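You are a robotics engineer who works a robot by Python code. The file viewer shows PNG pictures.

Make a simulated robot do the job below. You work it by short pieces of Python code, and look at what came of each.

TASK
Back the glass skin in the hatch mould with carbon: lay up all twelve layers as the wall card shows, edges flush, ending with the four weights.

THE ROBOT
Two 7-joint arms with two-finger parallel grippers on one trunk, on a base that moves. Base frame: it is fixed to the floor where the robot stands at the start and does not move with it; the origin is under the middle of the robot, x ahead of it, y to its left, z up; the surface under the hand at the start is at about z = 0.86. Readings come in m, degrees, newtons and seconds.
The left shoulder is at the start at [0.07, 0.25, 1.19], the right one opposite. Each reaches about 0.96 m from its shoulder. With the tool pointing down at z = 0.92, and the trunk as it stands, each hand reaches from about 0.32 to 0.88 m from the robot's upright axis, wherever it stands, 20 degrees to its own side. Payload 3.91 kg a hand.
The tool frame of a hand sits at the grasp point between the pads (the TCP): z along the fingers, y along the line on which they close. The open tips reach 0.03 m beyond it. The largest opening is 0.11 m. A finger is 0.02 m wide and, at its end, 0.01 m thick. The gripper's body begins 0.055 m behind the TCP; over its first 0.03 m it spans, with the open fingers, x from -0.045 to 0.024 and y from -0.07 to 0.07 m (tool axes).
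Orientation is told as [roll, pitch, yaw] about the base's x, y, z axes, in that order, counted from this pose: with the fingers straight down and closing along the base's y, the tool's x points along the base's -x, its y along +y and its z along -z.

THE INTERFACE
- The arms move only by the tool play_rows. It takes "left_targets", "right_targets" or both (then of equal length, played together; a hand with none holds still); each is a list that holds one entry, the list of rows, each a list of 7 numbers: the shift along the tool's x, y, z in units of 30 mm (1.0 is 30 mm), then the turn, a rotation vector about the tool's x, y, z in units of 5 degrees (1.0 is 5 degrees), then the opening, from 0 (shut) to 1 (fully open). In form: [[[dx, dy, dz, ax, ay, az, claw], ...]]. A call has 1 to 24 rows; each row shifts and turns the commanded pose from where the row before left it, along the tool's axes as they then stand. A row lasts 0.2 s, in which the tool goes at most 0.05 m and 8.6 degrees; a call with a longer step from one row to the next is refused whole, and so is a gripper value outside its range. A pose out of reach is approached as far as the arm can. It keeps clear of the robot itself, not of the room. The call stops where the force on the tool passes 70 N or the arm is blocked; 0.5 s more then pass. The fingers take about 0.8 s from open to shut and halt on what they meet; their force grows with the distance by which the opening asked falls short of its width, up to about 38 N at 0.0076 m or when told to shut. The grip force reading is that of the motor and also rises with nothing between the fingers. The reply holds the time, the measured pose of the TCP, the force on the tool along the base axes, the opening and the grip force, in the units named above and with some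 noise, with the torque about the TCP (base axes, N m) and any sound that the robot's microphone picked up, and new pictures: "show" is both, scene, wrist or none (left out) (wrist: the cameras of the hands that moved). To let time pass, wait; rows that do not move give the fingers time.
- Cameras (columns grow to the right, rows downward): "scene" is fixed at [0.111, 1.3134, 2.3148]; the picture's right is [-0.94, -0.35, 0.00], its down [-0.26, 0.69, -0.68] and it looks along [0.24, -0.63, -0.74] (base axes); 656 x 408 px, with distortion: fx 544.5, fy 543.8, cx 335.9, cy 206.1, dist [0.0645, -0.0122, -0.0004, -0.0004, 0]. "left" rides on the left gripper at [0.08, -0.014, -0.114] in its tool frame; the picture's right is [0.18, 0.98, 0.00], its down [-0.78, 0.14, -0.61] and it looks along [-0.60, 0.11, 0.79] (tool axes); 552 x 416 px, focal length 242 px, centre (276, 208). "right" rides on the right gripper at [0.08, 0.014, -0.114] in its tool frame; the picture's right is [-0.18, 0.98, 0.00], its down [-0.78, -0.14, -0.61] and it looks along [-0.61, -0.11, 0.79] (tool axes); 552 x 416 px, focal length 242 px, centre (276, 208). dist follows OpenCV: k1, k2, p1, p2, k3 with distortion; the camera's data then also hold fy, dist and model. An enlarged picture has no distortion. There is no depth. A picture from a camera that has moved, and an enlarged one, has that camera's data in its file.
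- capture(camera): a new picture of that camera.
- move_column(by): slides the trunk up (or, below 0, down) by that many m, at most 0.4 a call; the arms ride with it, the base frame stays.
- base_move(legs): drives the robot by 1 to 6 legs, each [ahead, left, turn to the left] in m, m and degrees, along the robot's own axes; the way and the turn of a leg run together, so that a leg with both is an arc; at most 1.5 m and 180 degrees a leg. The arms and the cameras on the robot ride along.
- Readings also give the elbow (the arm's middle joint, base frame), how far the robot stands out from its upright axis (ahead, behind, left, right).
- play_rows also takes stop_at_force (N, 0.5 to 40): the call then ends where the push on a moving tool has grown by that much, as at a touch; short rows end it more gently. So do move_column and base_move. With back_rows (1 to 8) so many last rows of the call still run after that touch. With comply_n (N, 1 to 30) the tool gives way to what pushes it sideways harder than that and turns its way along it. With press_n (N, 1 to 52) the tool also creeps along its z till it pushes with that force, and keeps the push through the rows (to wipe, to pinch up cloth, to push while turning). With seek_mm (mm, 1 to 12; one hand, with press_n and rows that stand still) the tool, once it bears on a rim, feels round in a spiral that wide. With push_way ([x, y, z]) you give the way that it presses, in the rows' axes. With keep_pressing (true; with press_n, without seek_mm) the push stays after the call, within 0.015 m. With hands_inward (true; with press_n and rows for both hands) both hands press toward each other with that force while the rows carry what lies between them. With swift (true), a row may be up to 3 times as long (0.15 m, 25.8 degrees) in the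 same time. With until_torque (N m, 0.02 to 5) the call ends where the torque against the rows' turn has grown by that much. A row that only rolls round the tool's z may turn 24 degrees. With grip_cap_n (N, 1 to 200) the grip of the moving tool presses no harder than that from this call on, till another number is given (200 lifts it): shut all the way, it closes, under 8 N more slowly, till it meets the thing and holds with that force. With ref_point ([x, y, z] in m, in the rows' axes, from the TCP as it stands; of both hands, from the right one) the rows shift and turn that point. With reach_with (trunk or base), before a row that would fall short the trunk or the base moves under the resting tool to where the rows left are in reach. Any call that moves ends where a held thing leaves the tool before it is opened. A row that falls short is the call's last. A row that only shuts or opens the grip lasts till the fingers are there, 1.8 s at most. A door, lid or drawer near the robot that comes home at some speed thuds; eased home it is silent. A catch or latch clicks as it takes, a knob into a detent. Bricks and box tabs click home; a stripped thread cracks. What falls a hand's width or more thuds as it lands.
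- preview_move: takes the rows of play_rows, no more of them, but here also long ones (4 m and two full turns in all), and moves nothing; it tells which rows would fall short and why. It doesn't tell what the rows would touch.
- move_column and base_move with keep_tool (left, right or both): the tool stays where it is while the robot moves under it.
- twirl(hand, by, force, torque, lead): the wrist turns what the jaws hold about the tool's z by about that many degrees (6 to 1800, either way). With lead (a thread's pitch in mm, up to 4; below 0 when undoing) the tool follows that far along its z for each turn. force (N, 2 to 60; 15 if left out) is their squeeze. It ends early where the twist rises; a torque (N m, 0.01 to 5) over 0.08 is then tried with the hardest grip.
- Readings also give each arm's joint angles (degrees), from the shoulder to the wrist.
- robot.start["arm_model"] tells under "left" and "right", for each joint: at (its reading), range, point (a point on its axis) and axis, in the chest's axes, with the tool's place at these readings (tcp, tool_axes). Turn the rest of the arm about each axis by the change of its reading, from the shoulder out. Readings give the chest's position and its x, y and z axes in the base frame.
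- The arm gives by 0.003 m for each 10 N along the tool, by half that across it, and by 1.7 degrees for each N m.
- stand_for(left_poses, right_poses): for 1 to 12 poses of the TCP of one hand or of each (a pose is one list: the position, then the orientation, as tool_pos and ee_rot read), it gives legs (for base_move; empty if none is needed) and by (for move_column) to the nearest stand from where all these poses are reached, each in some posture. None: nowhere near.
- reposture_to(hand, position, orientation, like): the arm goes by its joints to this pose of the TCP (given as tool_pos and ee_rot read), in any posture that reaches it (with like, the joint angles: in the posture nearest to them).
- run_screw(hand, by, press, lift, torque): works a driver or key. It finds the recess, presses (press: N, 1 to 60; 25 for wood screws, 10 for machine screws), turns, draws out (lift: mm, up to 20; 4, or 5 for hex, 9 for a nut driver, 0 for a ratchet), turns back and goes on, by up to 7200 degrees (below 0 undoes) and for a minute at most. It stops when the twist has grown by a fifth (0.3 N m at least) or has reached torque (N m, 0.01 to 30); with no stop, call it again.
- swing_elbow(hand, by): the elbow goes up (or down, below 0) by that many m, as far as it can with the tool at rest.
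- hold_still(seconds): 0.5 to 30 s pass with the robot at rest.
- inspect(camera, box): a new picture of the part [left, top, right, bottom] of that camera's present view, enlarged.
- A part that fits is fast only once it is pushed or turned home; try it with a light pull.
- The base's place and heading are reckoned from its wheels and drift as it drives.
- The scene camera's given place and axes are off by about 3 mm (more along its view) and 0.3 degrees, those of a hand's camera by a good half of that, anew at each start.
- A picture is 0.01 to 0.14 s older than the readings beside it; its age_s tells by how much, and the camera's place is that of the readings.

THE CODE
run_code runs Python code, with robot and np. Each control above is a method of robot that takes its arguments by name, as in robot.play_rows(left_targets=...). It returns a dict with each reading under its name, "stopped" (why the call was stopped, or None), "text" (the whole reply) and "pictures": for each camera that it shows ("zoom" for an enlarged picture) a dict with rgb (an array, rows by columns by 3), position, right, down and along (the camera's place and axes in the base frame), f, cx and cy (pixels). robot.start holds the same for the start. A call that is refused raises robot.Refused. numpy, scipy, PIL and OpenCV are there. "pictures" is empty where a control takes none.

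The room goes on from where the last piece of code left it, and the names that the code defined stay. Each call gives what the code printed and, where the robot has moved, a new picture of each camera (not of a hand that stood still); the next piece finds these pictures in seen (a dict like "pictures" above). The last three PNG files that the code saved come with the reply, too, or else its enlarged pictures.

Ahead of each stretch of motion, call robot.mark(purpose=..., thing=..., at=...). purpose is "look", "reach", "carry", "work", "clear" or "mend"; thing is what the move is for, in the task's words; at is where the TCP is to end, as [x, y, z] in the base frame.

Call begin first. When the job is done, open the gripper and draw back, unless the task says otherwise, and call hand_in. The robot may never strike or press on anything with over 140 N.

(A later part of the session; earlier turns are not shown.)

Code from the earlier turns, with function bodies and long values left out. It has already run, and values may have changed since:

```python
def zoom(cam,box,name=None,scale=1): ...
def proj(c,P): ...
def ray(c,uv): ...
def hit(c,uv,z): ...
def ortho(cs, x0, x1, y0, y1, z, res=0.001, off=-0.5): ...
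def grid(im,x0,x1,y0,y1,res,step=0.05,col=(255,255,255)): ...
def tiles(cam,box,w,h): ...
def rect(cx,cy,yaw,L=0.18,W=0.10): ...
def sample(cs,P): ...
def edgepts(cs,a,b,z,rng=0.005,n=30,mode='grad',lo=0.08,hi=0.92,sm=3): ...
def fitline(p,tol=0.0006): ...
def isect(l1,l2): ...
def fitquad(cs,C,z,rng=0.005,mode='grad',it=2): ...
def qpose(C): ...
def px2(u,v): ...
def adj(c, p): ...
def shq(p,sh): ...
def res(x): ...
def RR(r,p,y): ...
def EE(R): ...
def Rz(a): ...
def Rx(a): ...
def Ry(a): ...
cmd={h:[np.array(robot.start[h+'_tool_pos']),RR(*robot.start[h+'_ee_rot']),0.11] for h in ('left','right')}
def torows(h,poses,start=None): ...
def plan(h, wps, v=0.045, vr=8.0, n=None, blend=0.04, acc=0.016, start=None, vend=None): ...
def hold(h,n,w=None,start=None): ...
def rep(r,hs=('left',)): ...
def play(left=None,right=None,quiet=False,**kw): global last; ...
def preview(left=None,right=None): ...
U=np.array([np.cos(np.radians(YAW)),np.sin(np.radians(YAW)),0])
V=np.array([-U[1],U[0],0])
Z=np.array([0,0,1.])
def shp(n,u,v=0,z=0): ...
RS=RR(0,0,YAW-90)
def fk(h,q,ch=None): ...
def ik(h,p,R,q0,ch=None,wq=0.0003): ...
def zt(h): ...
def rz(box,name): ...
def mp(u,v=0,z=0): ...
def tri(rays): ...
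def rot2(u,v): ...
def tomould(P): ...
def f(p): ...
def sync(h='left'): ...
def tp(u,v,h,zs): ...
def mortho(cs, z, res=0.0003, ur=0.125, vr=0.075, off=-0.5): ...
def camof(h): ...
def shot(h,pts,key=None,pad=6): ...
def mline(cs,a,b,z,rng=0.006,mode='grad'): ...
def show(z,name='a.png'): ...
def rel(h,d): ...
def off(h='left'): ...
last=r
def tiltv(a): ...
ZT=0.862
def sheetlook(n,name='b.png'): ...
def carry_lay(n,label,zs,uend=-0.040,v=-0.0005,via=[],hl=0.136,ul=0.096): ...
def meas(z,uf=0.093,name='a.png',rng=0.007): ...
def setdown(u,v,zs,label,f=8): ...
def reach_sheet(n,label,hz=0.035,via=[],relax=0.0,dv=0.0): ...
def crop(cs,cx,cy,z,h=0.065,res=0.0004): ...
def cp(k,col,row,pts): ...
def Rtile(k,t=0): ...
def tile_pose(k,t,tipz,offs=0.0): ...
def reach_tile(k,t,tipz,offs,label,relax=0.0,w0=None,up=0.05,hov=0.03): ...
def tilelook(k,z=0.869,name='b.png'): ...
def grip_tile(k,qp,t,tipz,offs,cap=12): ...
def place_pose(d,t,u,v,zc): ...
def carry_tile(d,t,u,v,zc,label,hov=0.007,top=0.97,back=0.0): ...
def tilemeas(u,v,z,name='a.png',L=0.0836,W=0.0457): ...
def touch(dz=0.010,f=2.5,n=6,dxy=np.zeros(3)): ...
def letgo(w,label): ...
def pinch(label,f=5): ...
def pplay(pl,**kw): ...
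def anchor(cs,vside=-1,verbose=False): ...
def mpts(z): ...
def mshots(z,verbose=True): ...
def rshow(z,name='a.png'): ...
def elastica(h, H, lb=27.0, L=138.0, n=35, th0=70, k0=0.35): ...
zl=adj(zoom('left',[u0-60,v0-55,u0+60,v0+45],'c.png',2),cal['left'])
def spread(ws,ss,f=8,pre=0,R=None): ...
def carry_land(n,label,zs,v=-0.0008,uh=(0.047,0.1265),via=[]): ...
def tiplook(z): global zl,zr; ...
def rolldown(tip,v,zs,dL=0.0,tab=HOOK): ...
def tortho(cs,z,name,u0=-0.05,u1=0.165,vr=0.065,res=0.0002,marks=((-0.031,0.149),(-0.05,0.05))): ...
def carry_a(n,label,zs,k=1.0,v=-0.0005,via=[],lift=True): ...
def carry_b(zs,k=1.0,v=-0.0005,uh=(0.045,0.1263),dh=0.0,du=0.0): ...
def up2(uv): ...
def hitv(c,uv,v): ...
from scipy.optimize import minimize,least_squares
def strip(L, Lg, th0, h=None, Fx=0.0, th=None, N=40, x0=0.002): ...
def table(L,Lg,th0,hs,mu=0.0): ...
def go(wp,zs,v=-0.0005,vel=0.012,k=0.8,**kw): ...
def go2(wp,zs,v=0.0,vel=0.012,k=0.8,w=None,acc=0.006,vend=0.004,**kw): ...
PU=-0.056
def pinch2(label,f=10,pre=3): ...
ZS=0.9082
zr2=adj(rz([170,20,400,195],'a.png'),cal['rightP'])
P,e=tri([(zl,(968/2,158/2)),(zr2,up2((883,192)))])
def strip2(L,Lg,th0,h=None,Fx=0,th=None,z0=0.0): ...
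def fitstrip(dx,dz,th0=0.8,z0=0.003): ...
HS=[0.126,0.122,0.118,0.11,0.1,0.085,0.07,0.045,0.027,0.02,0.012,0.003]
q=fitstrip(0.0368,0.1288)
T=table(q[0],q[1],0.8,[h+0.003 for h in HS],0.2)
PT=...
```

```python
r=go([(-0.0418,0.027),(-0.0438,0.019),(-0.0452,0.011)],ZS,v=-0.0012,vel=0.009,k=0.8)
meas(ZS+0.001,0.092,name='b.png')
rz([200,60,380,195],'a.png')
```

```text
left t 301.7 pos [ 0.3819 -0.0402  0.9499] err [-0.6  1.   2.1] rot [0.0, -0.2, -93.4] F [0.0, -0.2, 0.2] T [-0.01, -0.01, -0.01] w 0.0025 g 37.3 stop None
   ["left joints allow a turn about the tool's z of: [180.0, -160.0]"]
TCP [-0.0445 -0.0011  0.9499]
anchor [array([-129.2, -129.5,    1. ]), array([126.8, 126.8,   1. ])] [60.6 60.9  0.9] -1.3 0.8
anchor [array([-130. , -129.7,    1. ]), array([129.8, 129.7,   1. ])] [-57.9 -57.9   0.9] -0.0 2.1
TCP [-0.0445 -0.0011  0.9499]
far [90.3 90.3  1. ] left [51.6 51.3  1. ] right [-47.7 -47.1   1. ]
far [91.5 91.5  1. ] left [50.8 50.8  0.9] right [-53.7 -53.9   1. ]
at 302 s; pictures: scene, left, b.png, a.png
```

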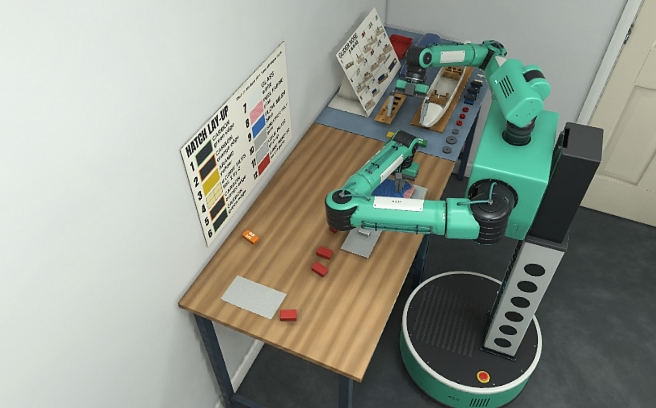

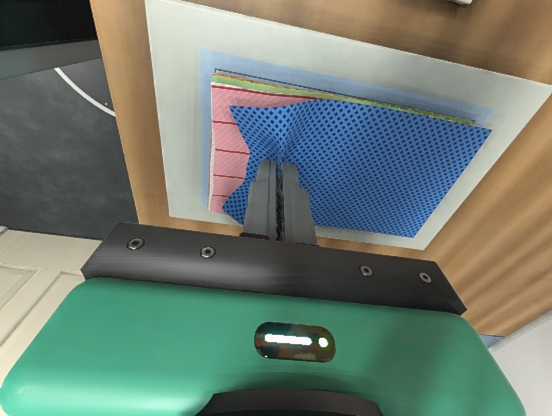

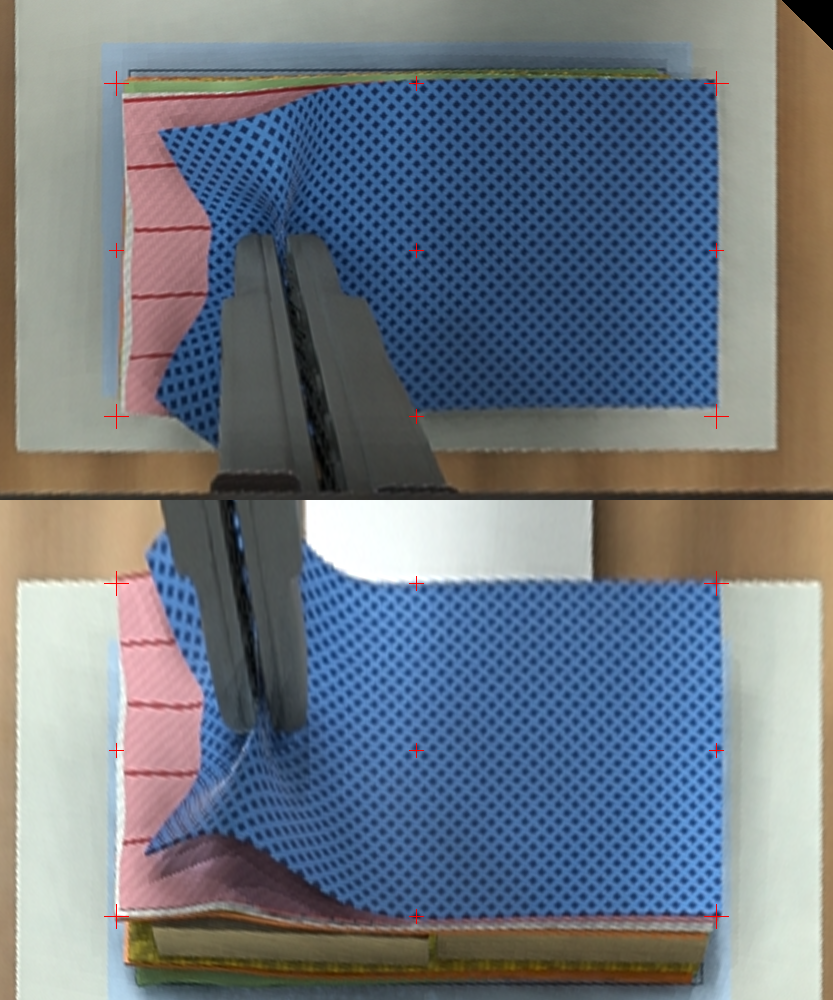

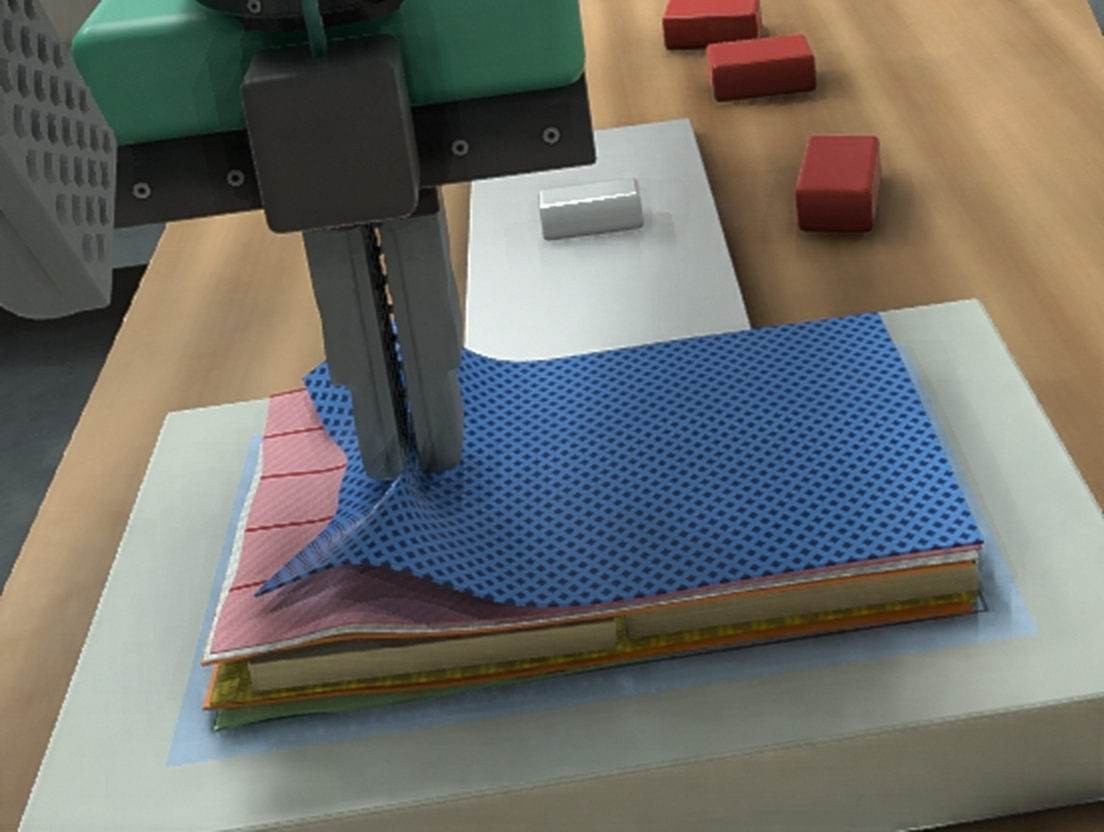

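```python
def release(label,wend=0.040,rise=0.004):
    p=cmd['left'][0].copy();w0=last['left_width']
    ws=np.linspace(w0,wend,7)[1:]
    pl=[(p-U*((w-w0)/2+0.0003)+Z*rise*((w-w0)/(wend-w0)),RS,w) for w in ws]
    robot.mark(purpose='clear',thing=label+': let the fold open',at=pl[-1][0].tolist())
    r=play(left=pl);print('TCP',tomould(np.array(last['left_tool_pos'])));return r
r=release('flow mesh')
meas(ZS+0.001,0.092,name='b.png')
rz([200,60,380,195],'a.png');rz([290,75,370,155],'c.png')
```

```text
left t 303.3 pos [ 0.3621 -0.0348  0.9527] err [-1.4  5.2  0.9] rot [-0.1, 0.1, -93.5] F [-0.1, 0.6, 0.0] T [0.0, -0.03, 0.01] w 0.0397 g 0.0 stop None
   ["left joints allow a turn about the tool's z of: [180.0, -160.0]"]
TCP [-0.0646  0.0032  0.9527]
anchor [array([-130.3, -130.4,    1. ]), array([126.8, 126.9,   1. ])] [60.4 60.6  0.9] -1.8 0.5
anchor [array([-129.9, -129.6,    1. ]), array([129.9, 129.6,   1. ])] [-57.8 -57.9   0.9] 0.0 2.2
TCP [-0.0646  0.0032  0.9527]
far [93.3 93.3  1. ] left [51.7 51.6  1. ] right [-48.  -47.    0.9]
far [94.2 93.9  1. ] left [51.2 50.8  1. ] right [-53.9 -53.7   0.9]
at 303 s; pictures: scene, left, b.png, a.png, c.png
```

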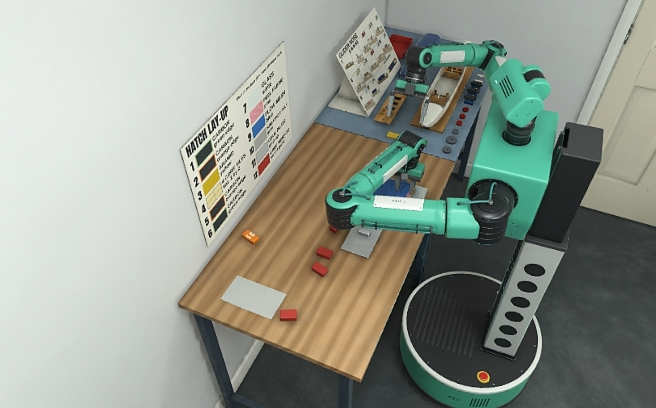

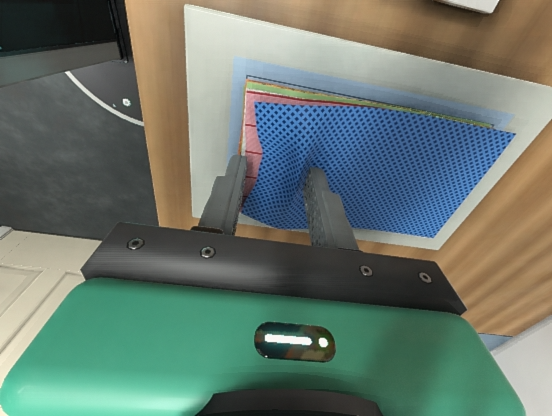

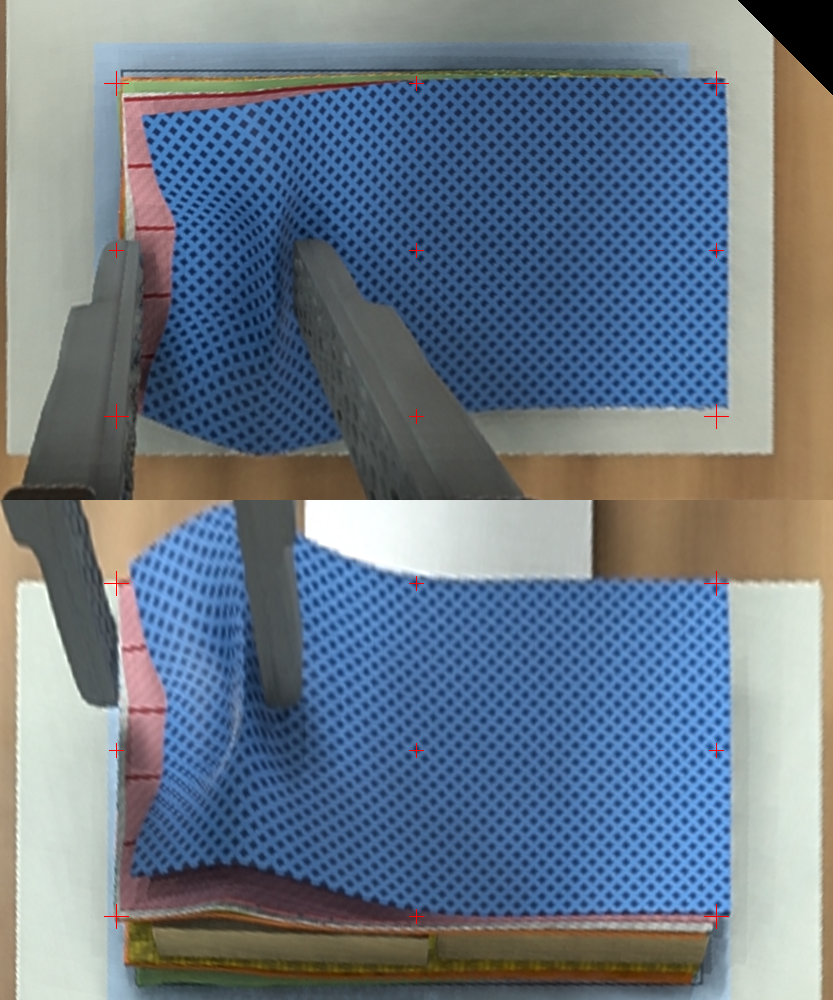

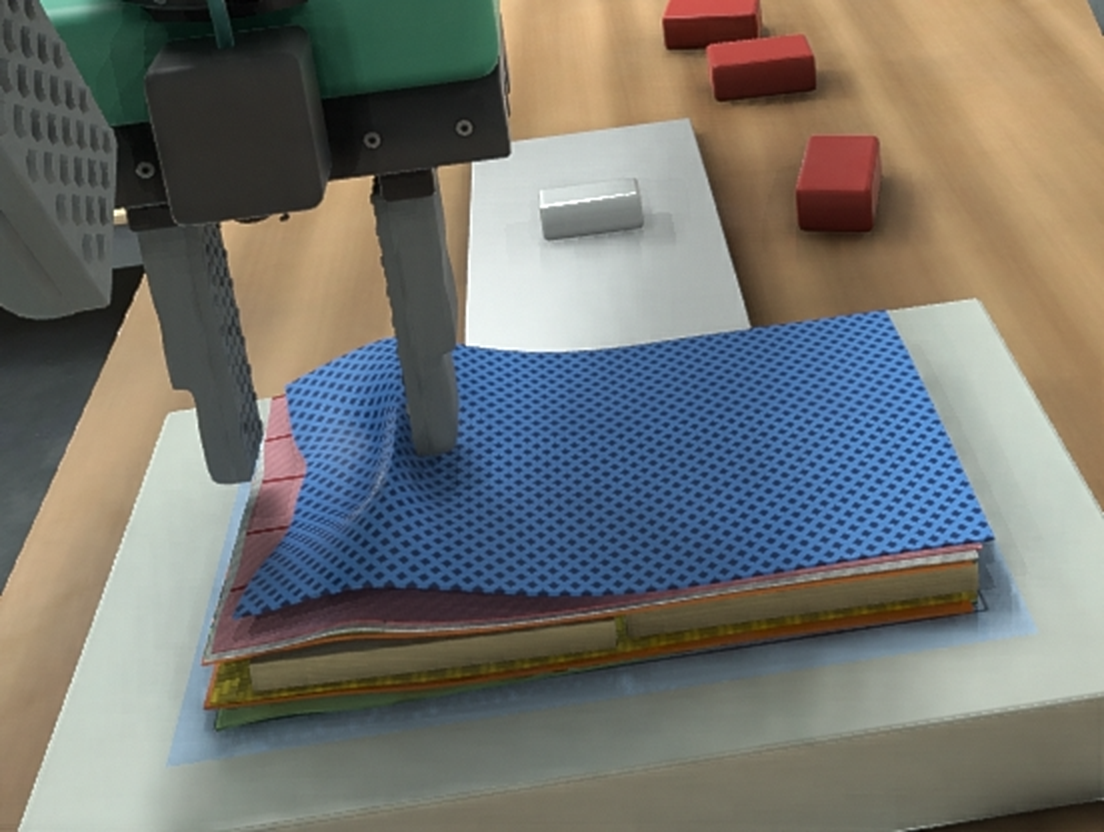

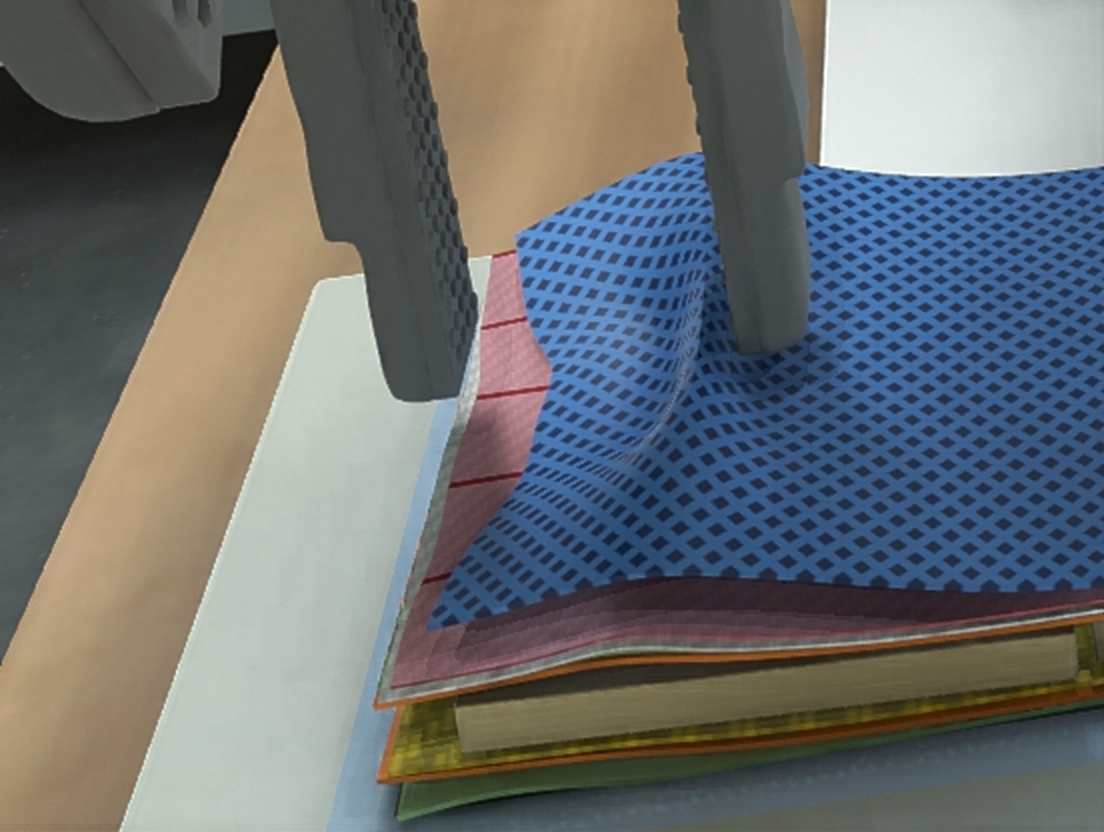

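```python
p=cmd['left'][0].copy()
robot.mark(purpose='work',thing='flow mesh: nudge flush by its ridge',at=(p-U*0.0055).tolist())
r=play(left=[(p-U*s-Z*0.001*min(1,s/0.003),RS,0.04) for s in (0.0015,0.0035,0.005,0.0055)])
meas(ZS+0.001,0.092,name='b.png')
rz([200,60,380,195],'a.png');rz([290,75,370,155],'c.png')
```

```text
left t 304.2 pos [ 0.3568 -0.0366  0.9527] err [-1.2  3.1  1.9] rot [-0.1, 0.1, -93.5] F [-0.7, 0.3, -0.1] T [-0.01, 0.01, 0.03] w 0.0397 g 0.0 stop None
   ["left joints allow a turn about the tool's z of: [180.0, -160.0]"]
anchor [array([-130.5, -130.6,    1. ]), array([128.5, 128.8,   1. ])] [60.  60.   0.9] -1.0 0.0
anchor [array([-130. , -129.8,    1. ]), array([129.7, 129.6,   1. ])] [-57.8 -57.8   0.9] -0.1 2.2
TCP [-0.0698  0.001   0.9527]
far [91.  90.8  1. ] left [51.6 51.4  0.9] right [-49.  -47.9   0.8]
far [91.1 90.6  1. ] left [51.  51.2  1. ] right [-53.7 -53.9   1. ]
at 304 s; pictures: scene, left, b.png, a.png, c.png
```

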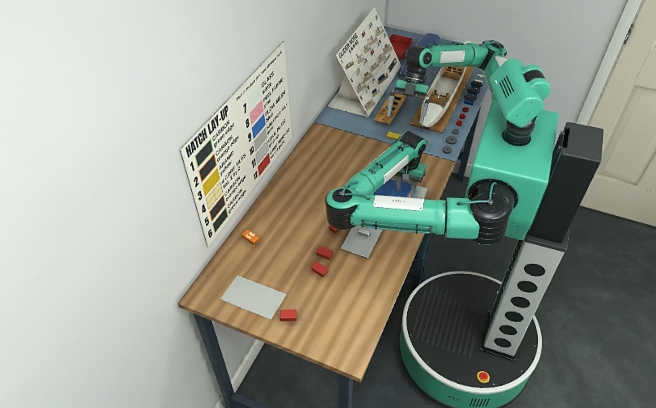

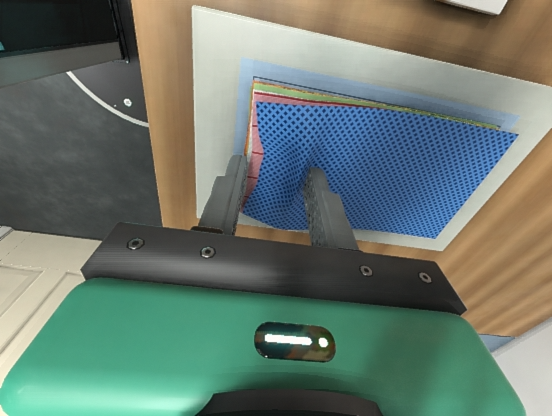

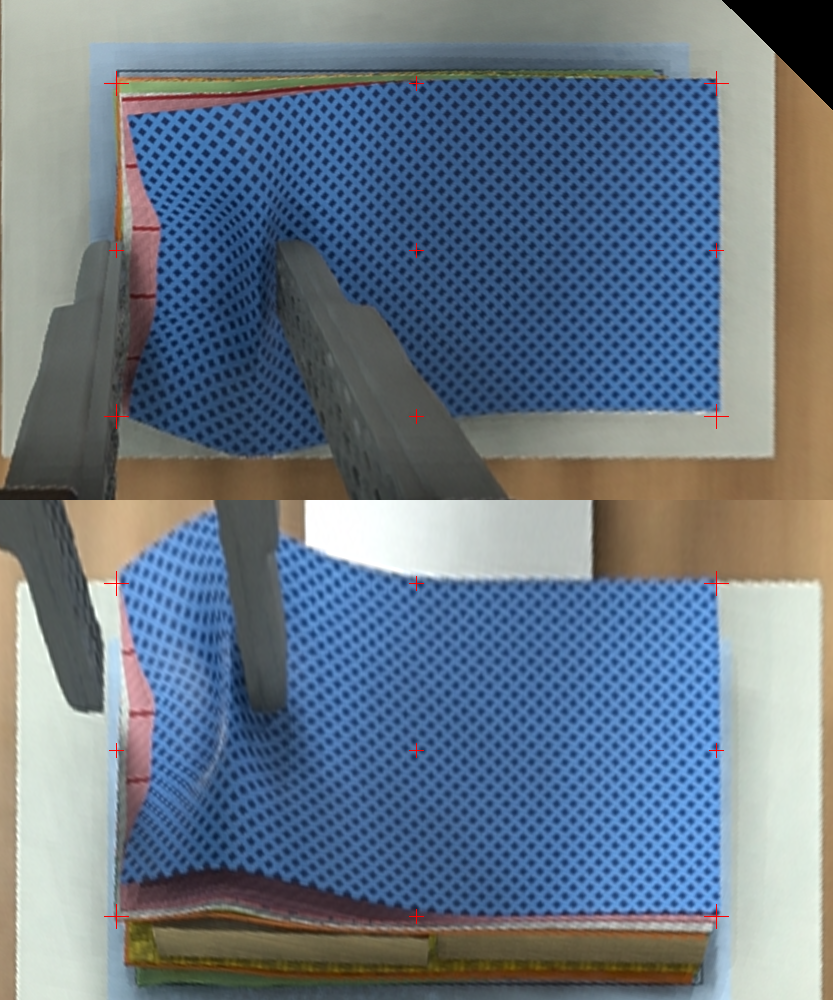

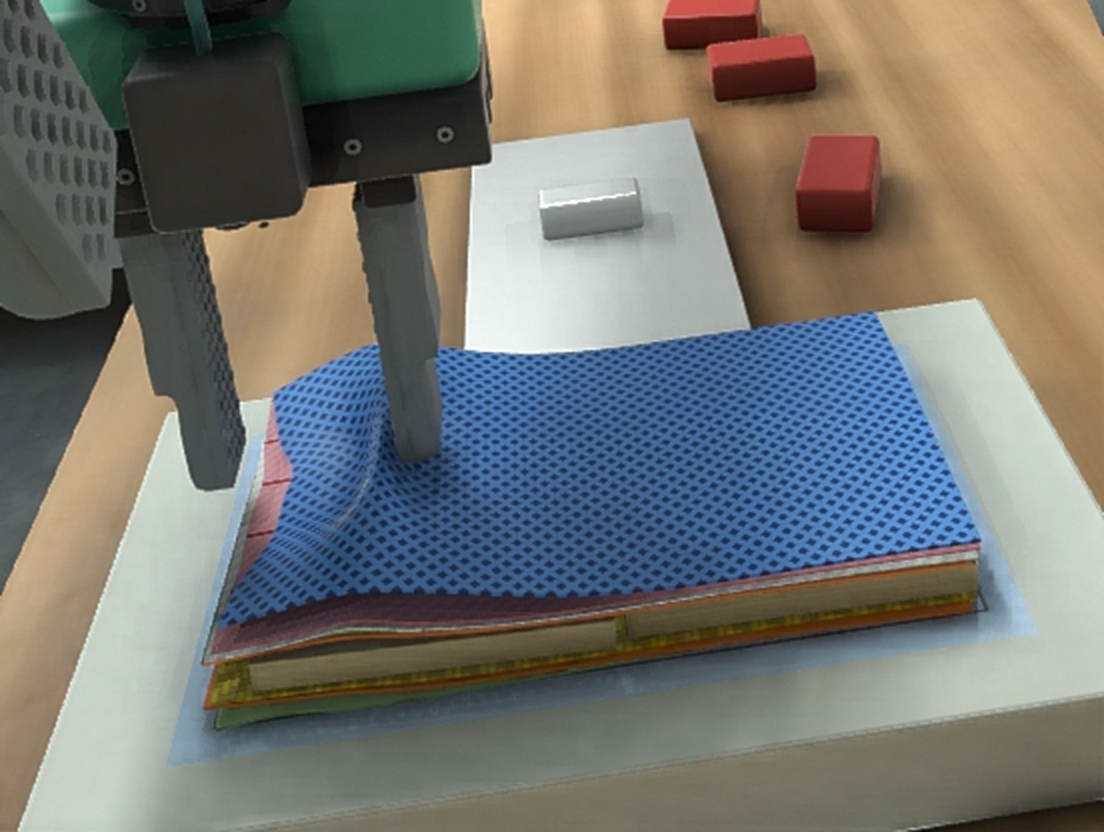

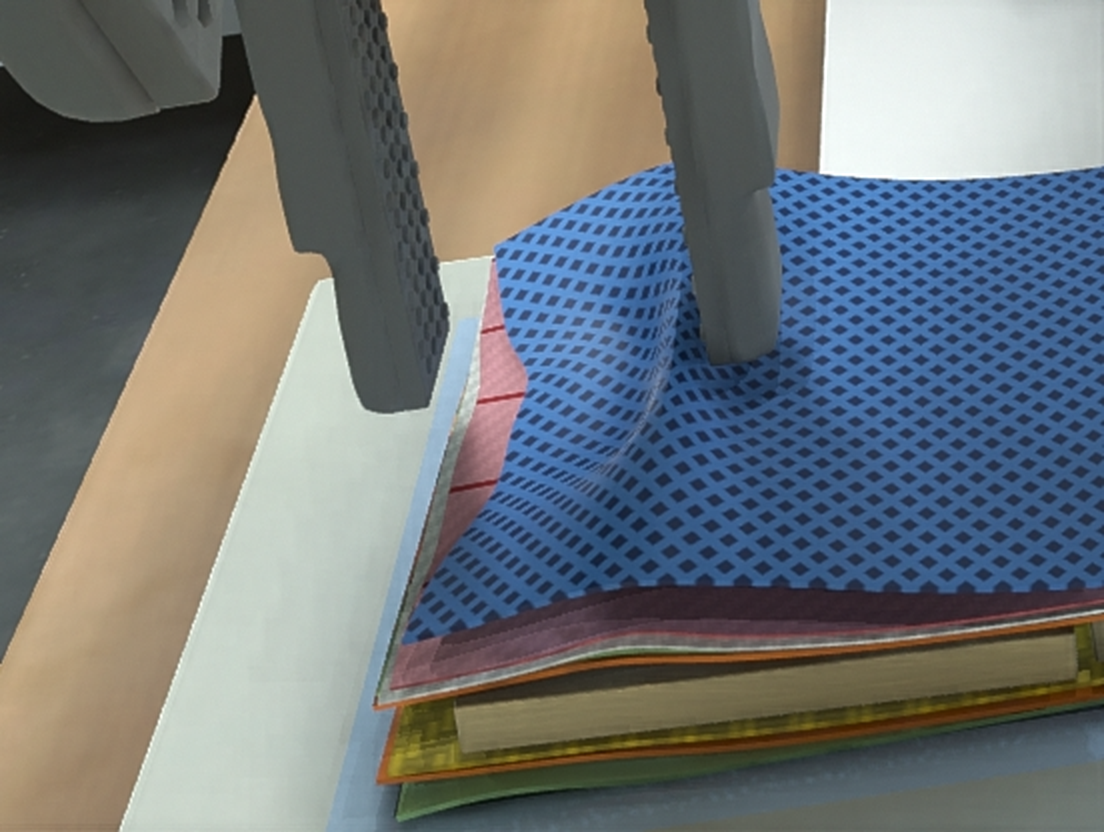

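```python
p=cmd['left'][0].copy();o=off()*0.8
robot.mark(purpose='work',thing='flow mesh: press its ridge flat',at=tp(-0.059,0,0.0,ZS).tolist())
pl=plan('left',[(p+Z*0.017+U*0.003,RS,0.036),(tp(-0.054,0,0.033,ZS)+o,RS,0.0),(tp(-0.0535,0,0.022,ZS)+o,RS,0.0),(tp(-0.0565,0,0.010,ZS)+o,RS,0.0)],v=0.007,acc=0.004,blend=0.005,vend=0.002)
print(len(pl));r=play(left=pl)
meas(ZS+0.001,0.092,name='b.png')
rz([200,60,380,195],'a.png');rz([290,75,370,155],'c.png')
```

```text
10
left t 306.5 pos [ 0.3703 -0.0383  0.9484] err [-0.6  2.6  1.8] rot [-0.2, 0.0, -93.8] F [0.4, 0.3, -0.1] T [-0.04, 0.0, 0.0] w 0.0001 g 30.2 stop None
   ["left joints allow a turn about the tool's z of: [180.0, -160.0]"]
anchor [array([-128.8, -128.8,    1. ]), array([127.4, 127.7,   1. ])] [60.8 60.8  0.9] -0.6 0.8
anchor [array([-129.9, -129.7,    1. ]), array([129.9, 129.7,   1. ])] [-58.  -57.8   0.9] 0.0 2.1
TCP [-0.0562  0.0001  0.9484]
far [89.8 89.6  1. ] left [51.6 51.5  1. ] right [-47.7 -46.8   1. ]
far [91.2 90.6  1. ] left [51. 51.  1.] right [-53.8 -53.9   1. ]
at 307 s; pictures: scene, left, b.png, a.png, c.png
```

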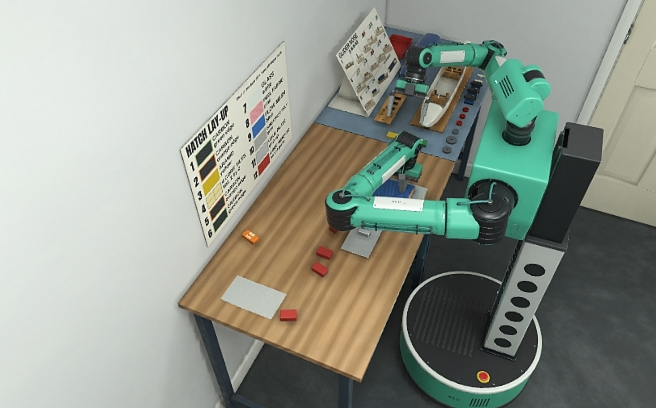

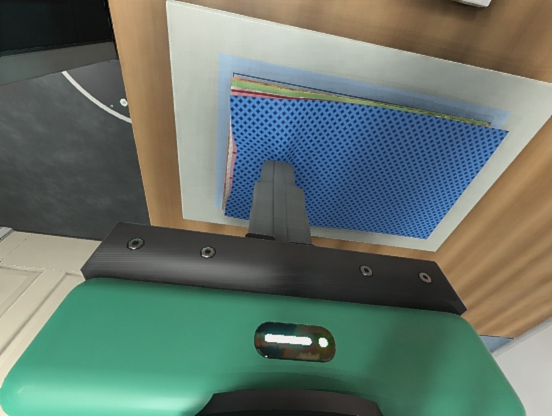

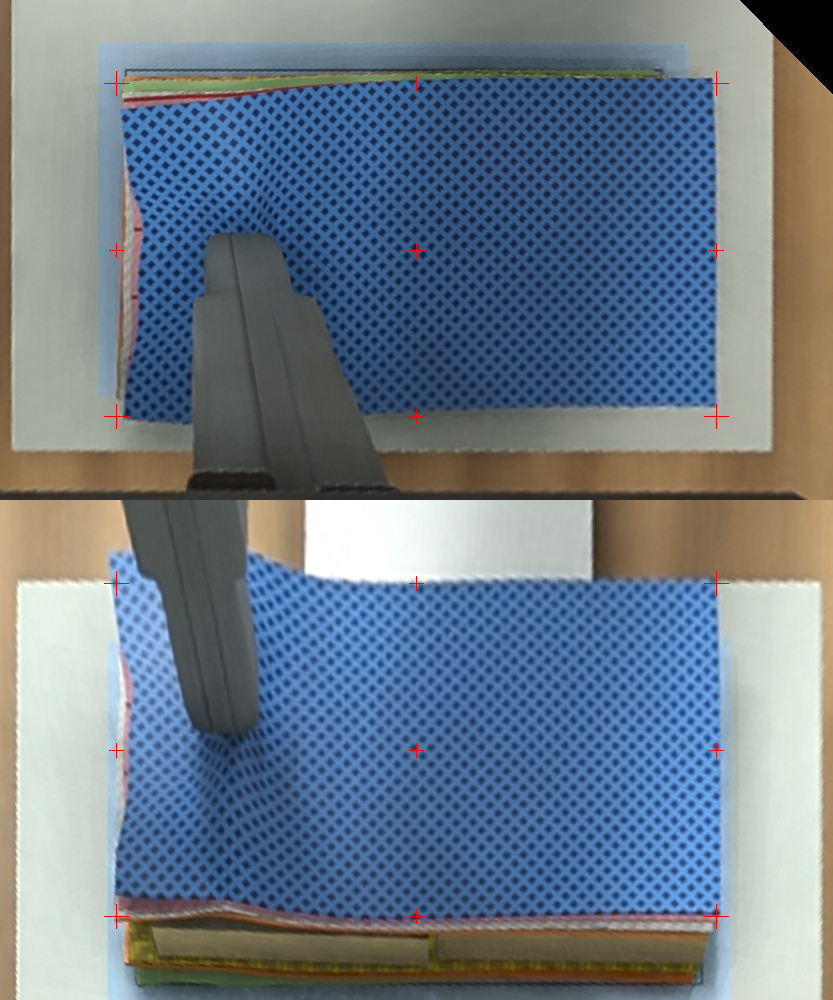

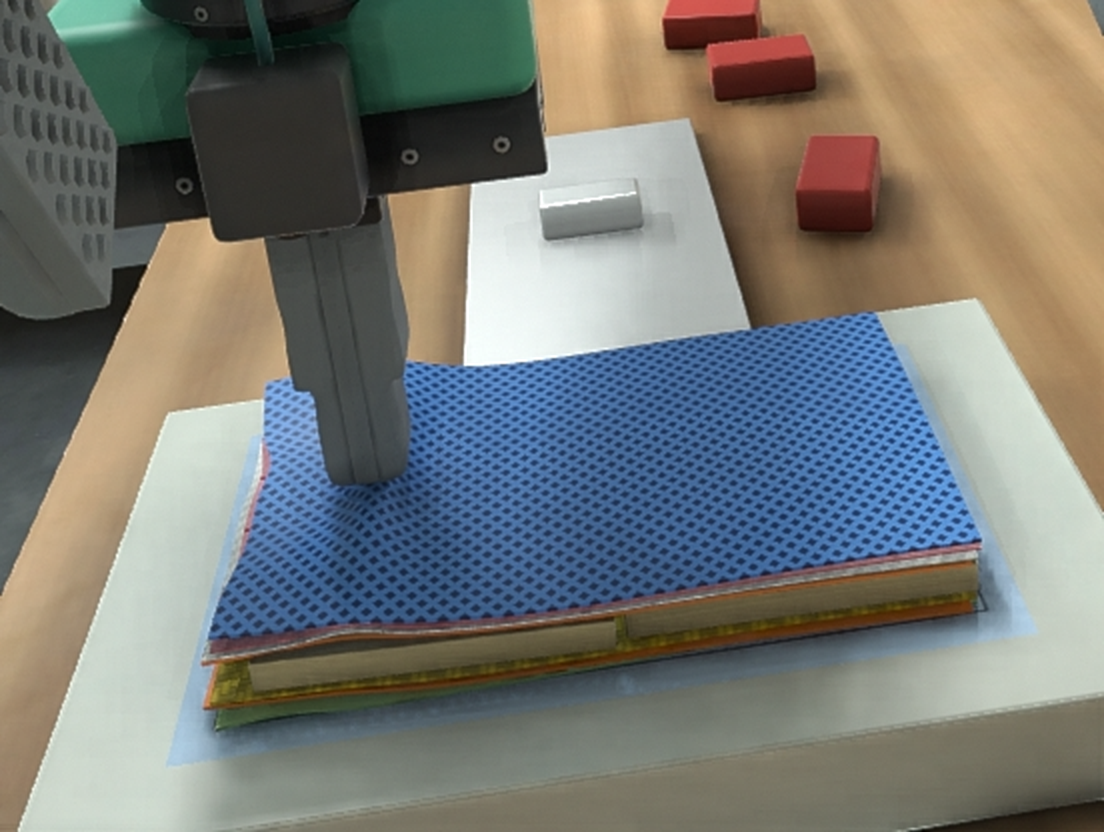

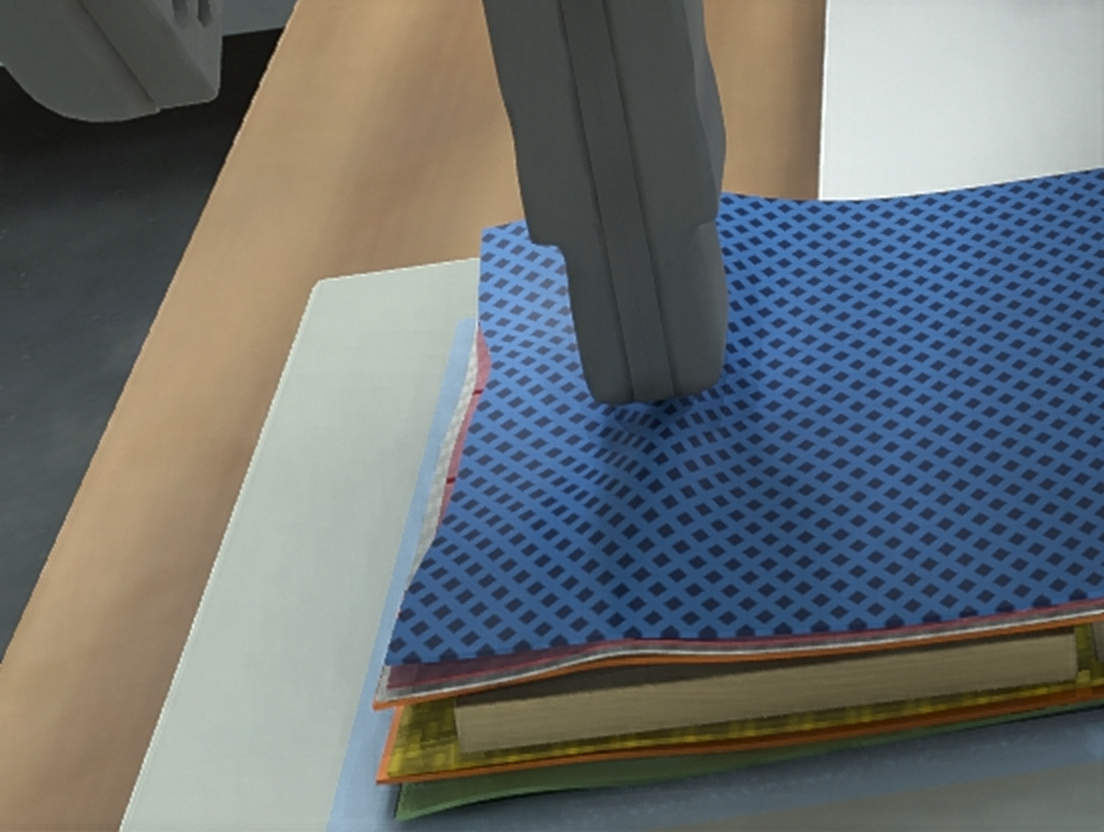

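```python
r=go2([(-0.0578,-0.0012)],ZS,vel=0.004,acc=0.003,vend=0.0015,w=0.0)
rshow(ZS+0.001,'c.png')
pin=shp('felt',PU,0,ZT+0.03)
try:
    print(robot.stand_for(left_poses=[[*(pin+Z*0.004).tolist(),0,0,-93.4],[*(pin+Z*0.2+U*0.054).tolist(),0,0,-93.4]])['text'])
except Exception as e: print(e)
```

```text
left t 307.7 pos [ 0.3675 -0.0386  0.9385] err [-1.7  1.8  2.9] rot [-0.2, 0.0, -93.7] F [-0.6, -0.3, 2.5] T [-0.03, 0.0, 0.01] w 0.0001 g 29.6 stop None
   ["left joints allow a turn about the tool's z of: [180.0, -160.0]"]
TCP [-0.059  -0.0003  0.9385]
anchor [array([-130. , -129.8,    1. ]), array([129.7, 129.5,   1. ])] [-58.  -57.9   0.8] -0.2 2.0
legs: [[0.075, 0.0, 0.0]]
by: 0.0
at 308 s; pictures: scene, left, c.png
```

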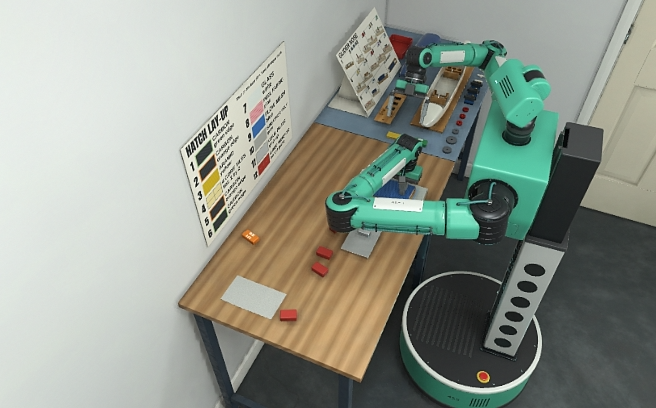

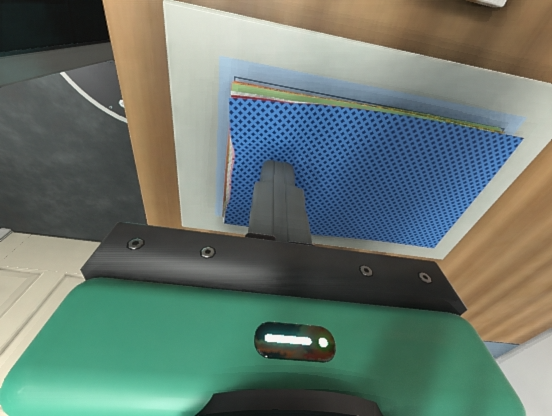

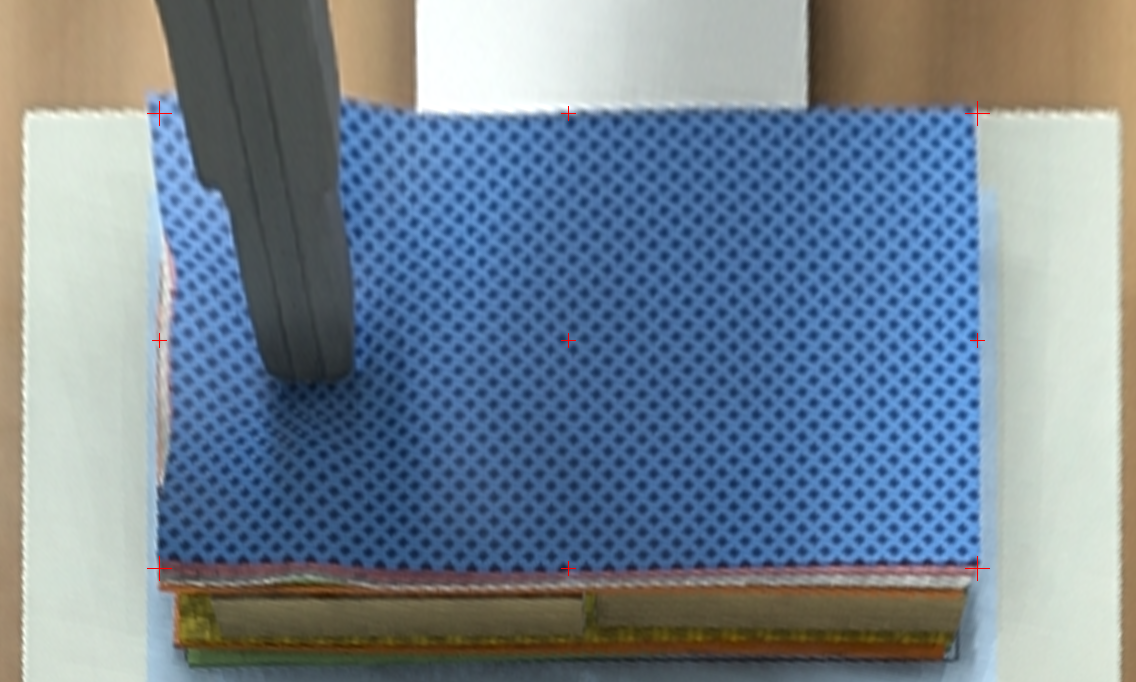

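```python
p=cmd['left'][0]
for name,q in (('pinch',pin-Z*0.004),('lift1',pin+Z*0.1),('lift2',pin+Z*0.2+U*0.054),('lift3',pin+Z*0.2-V*0.05),('lift4',pin+Z*0.2+U*0.03-V*0.03)):
    pl=[(p+Z*0.06,RS,0.03),(np.r_[pin[:2],p[2]+0.05],RS,0.03),(pin,RS,0.03),(q,RS,0.03)]
    r=robot.preview_move(left_targets=[torows('left',pl)]);print(name,r['text'][:400])
```

```text
pinch every row is in reach
lift1 every row is in reach
lift2 every row is in reach
lift3 every row is in reach
lift4 every row is in reach
at 308 s; pictures: scene
```

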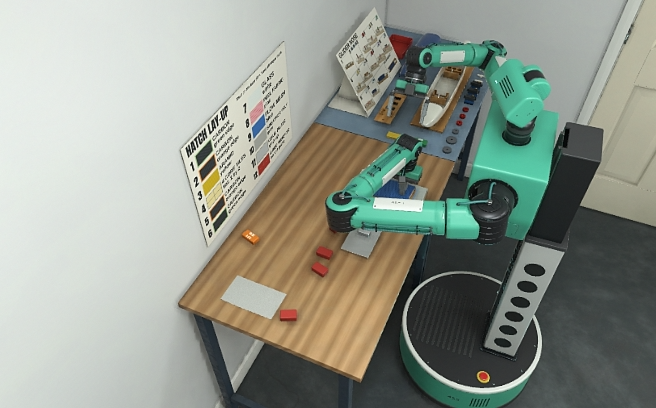

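```python
pin=reach_sheet('felt','breather felt (grey), layer 10',hz=0.045,relax=0.0008)
cs=shot('left',[shp('felt',a,b,ZT) for a in (-0.10,0.10) for b in (-0.06,0.06)])
tortho(cs,ZT,'b.png',marks=((-0.034,0.146),(-0.05,0.05)))
rz([200,60,380,195],'a.png')
zs_=zoom('scene',[350,165,428,215],'c.png',2)
```

```text
left t 313.7 pos [0.6377 0.5206 0.8972] err [0.8 2.3 1.2] rot [-0.2, -0.3, -93.7] F [-0.1, -0.5, 0.2] T [0.0, 0.01, 0.01] w 0.0359 g 0.0 stop None
   ["left joints allow a turn about the tool's z of: [90.0, -250.0]"]
at 314 s; pictures: scene, left, b.png, a.png, c.png
```

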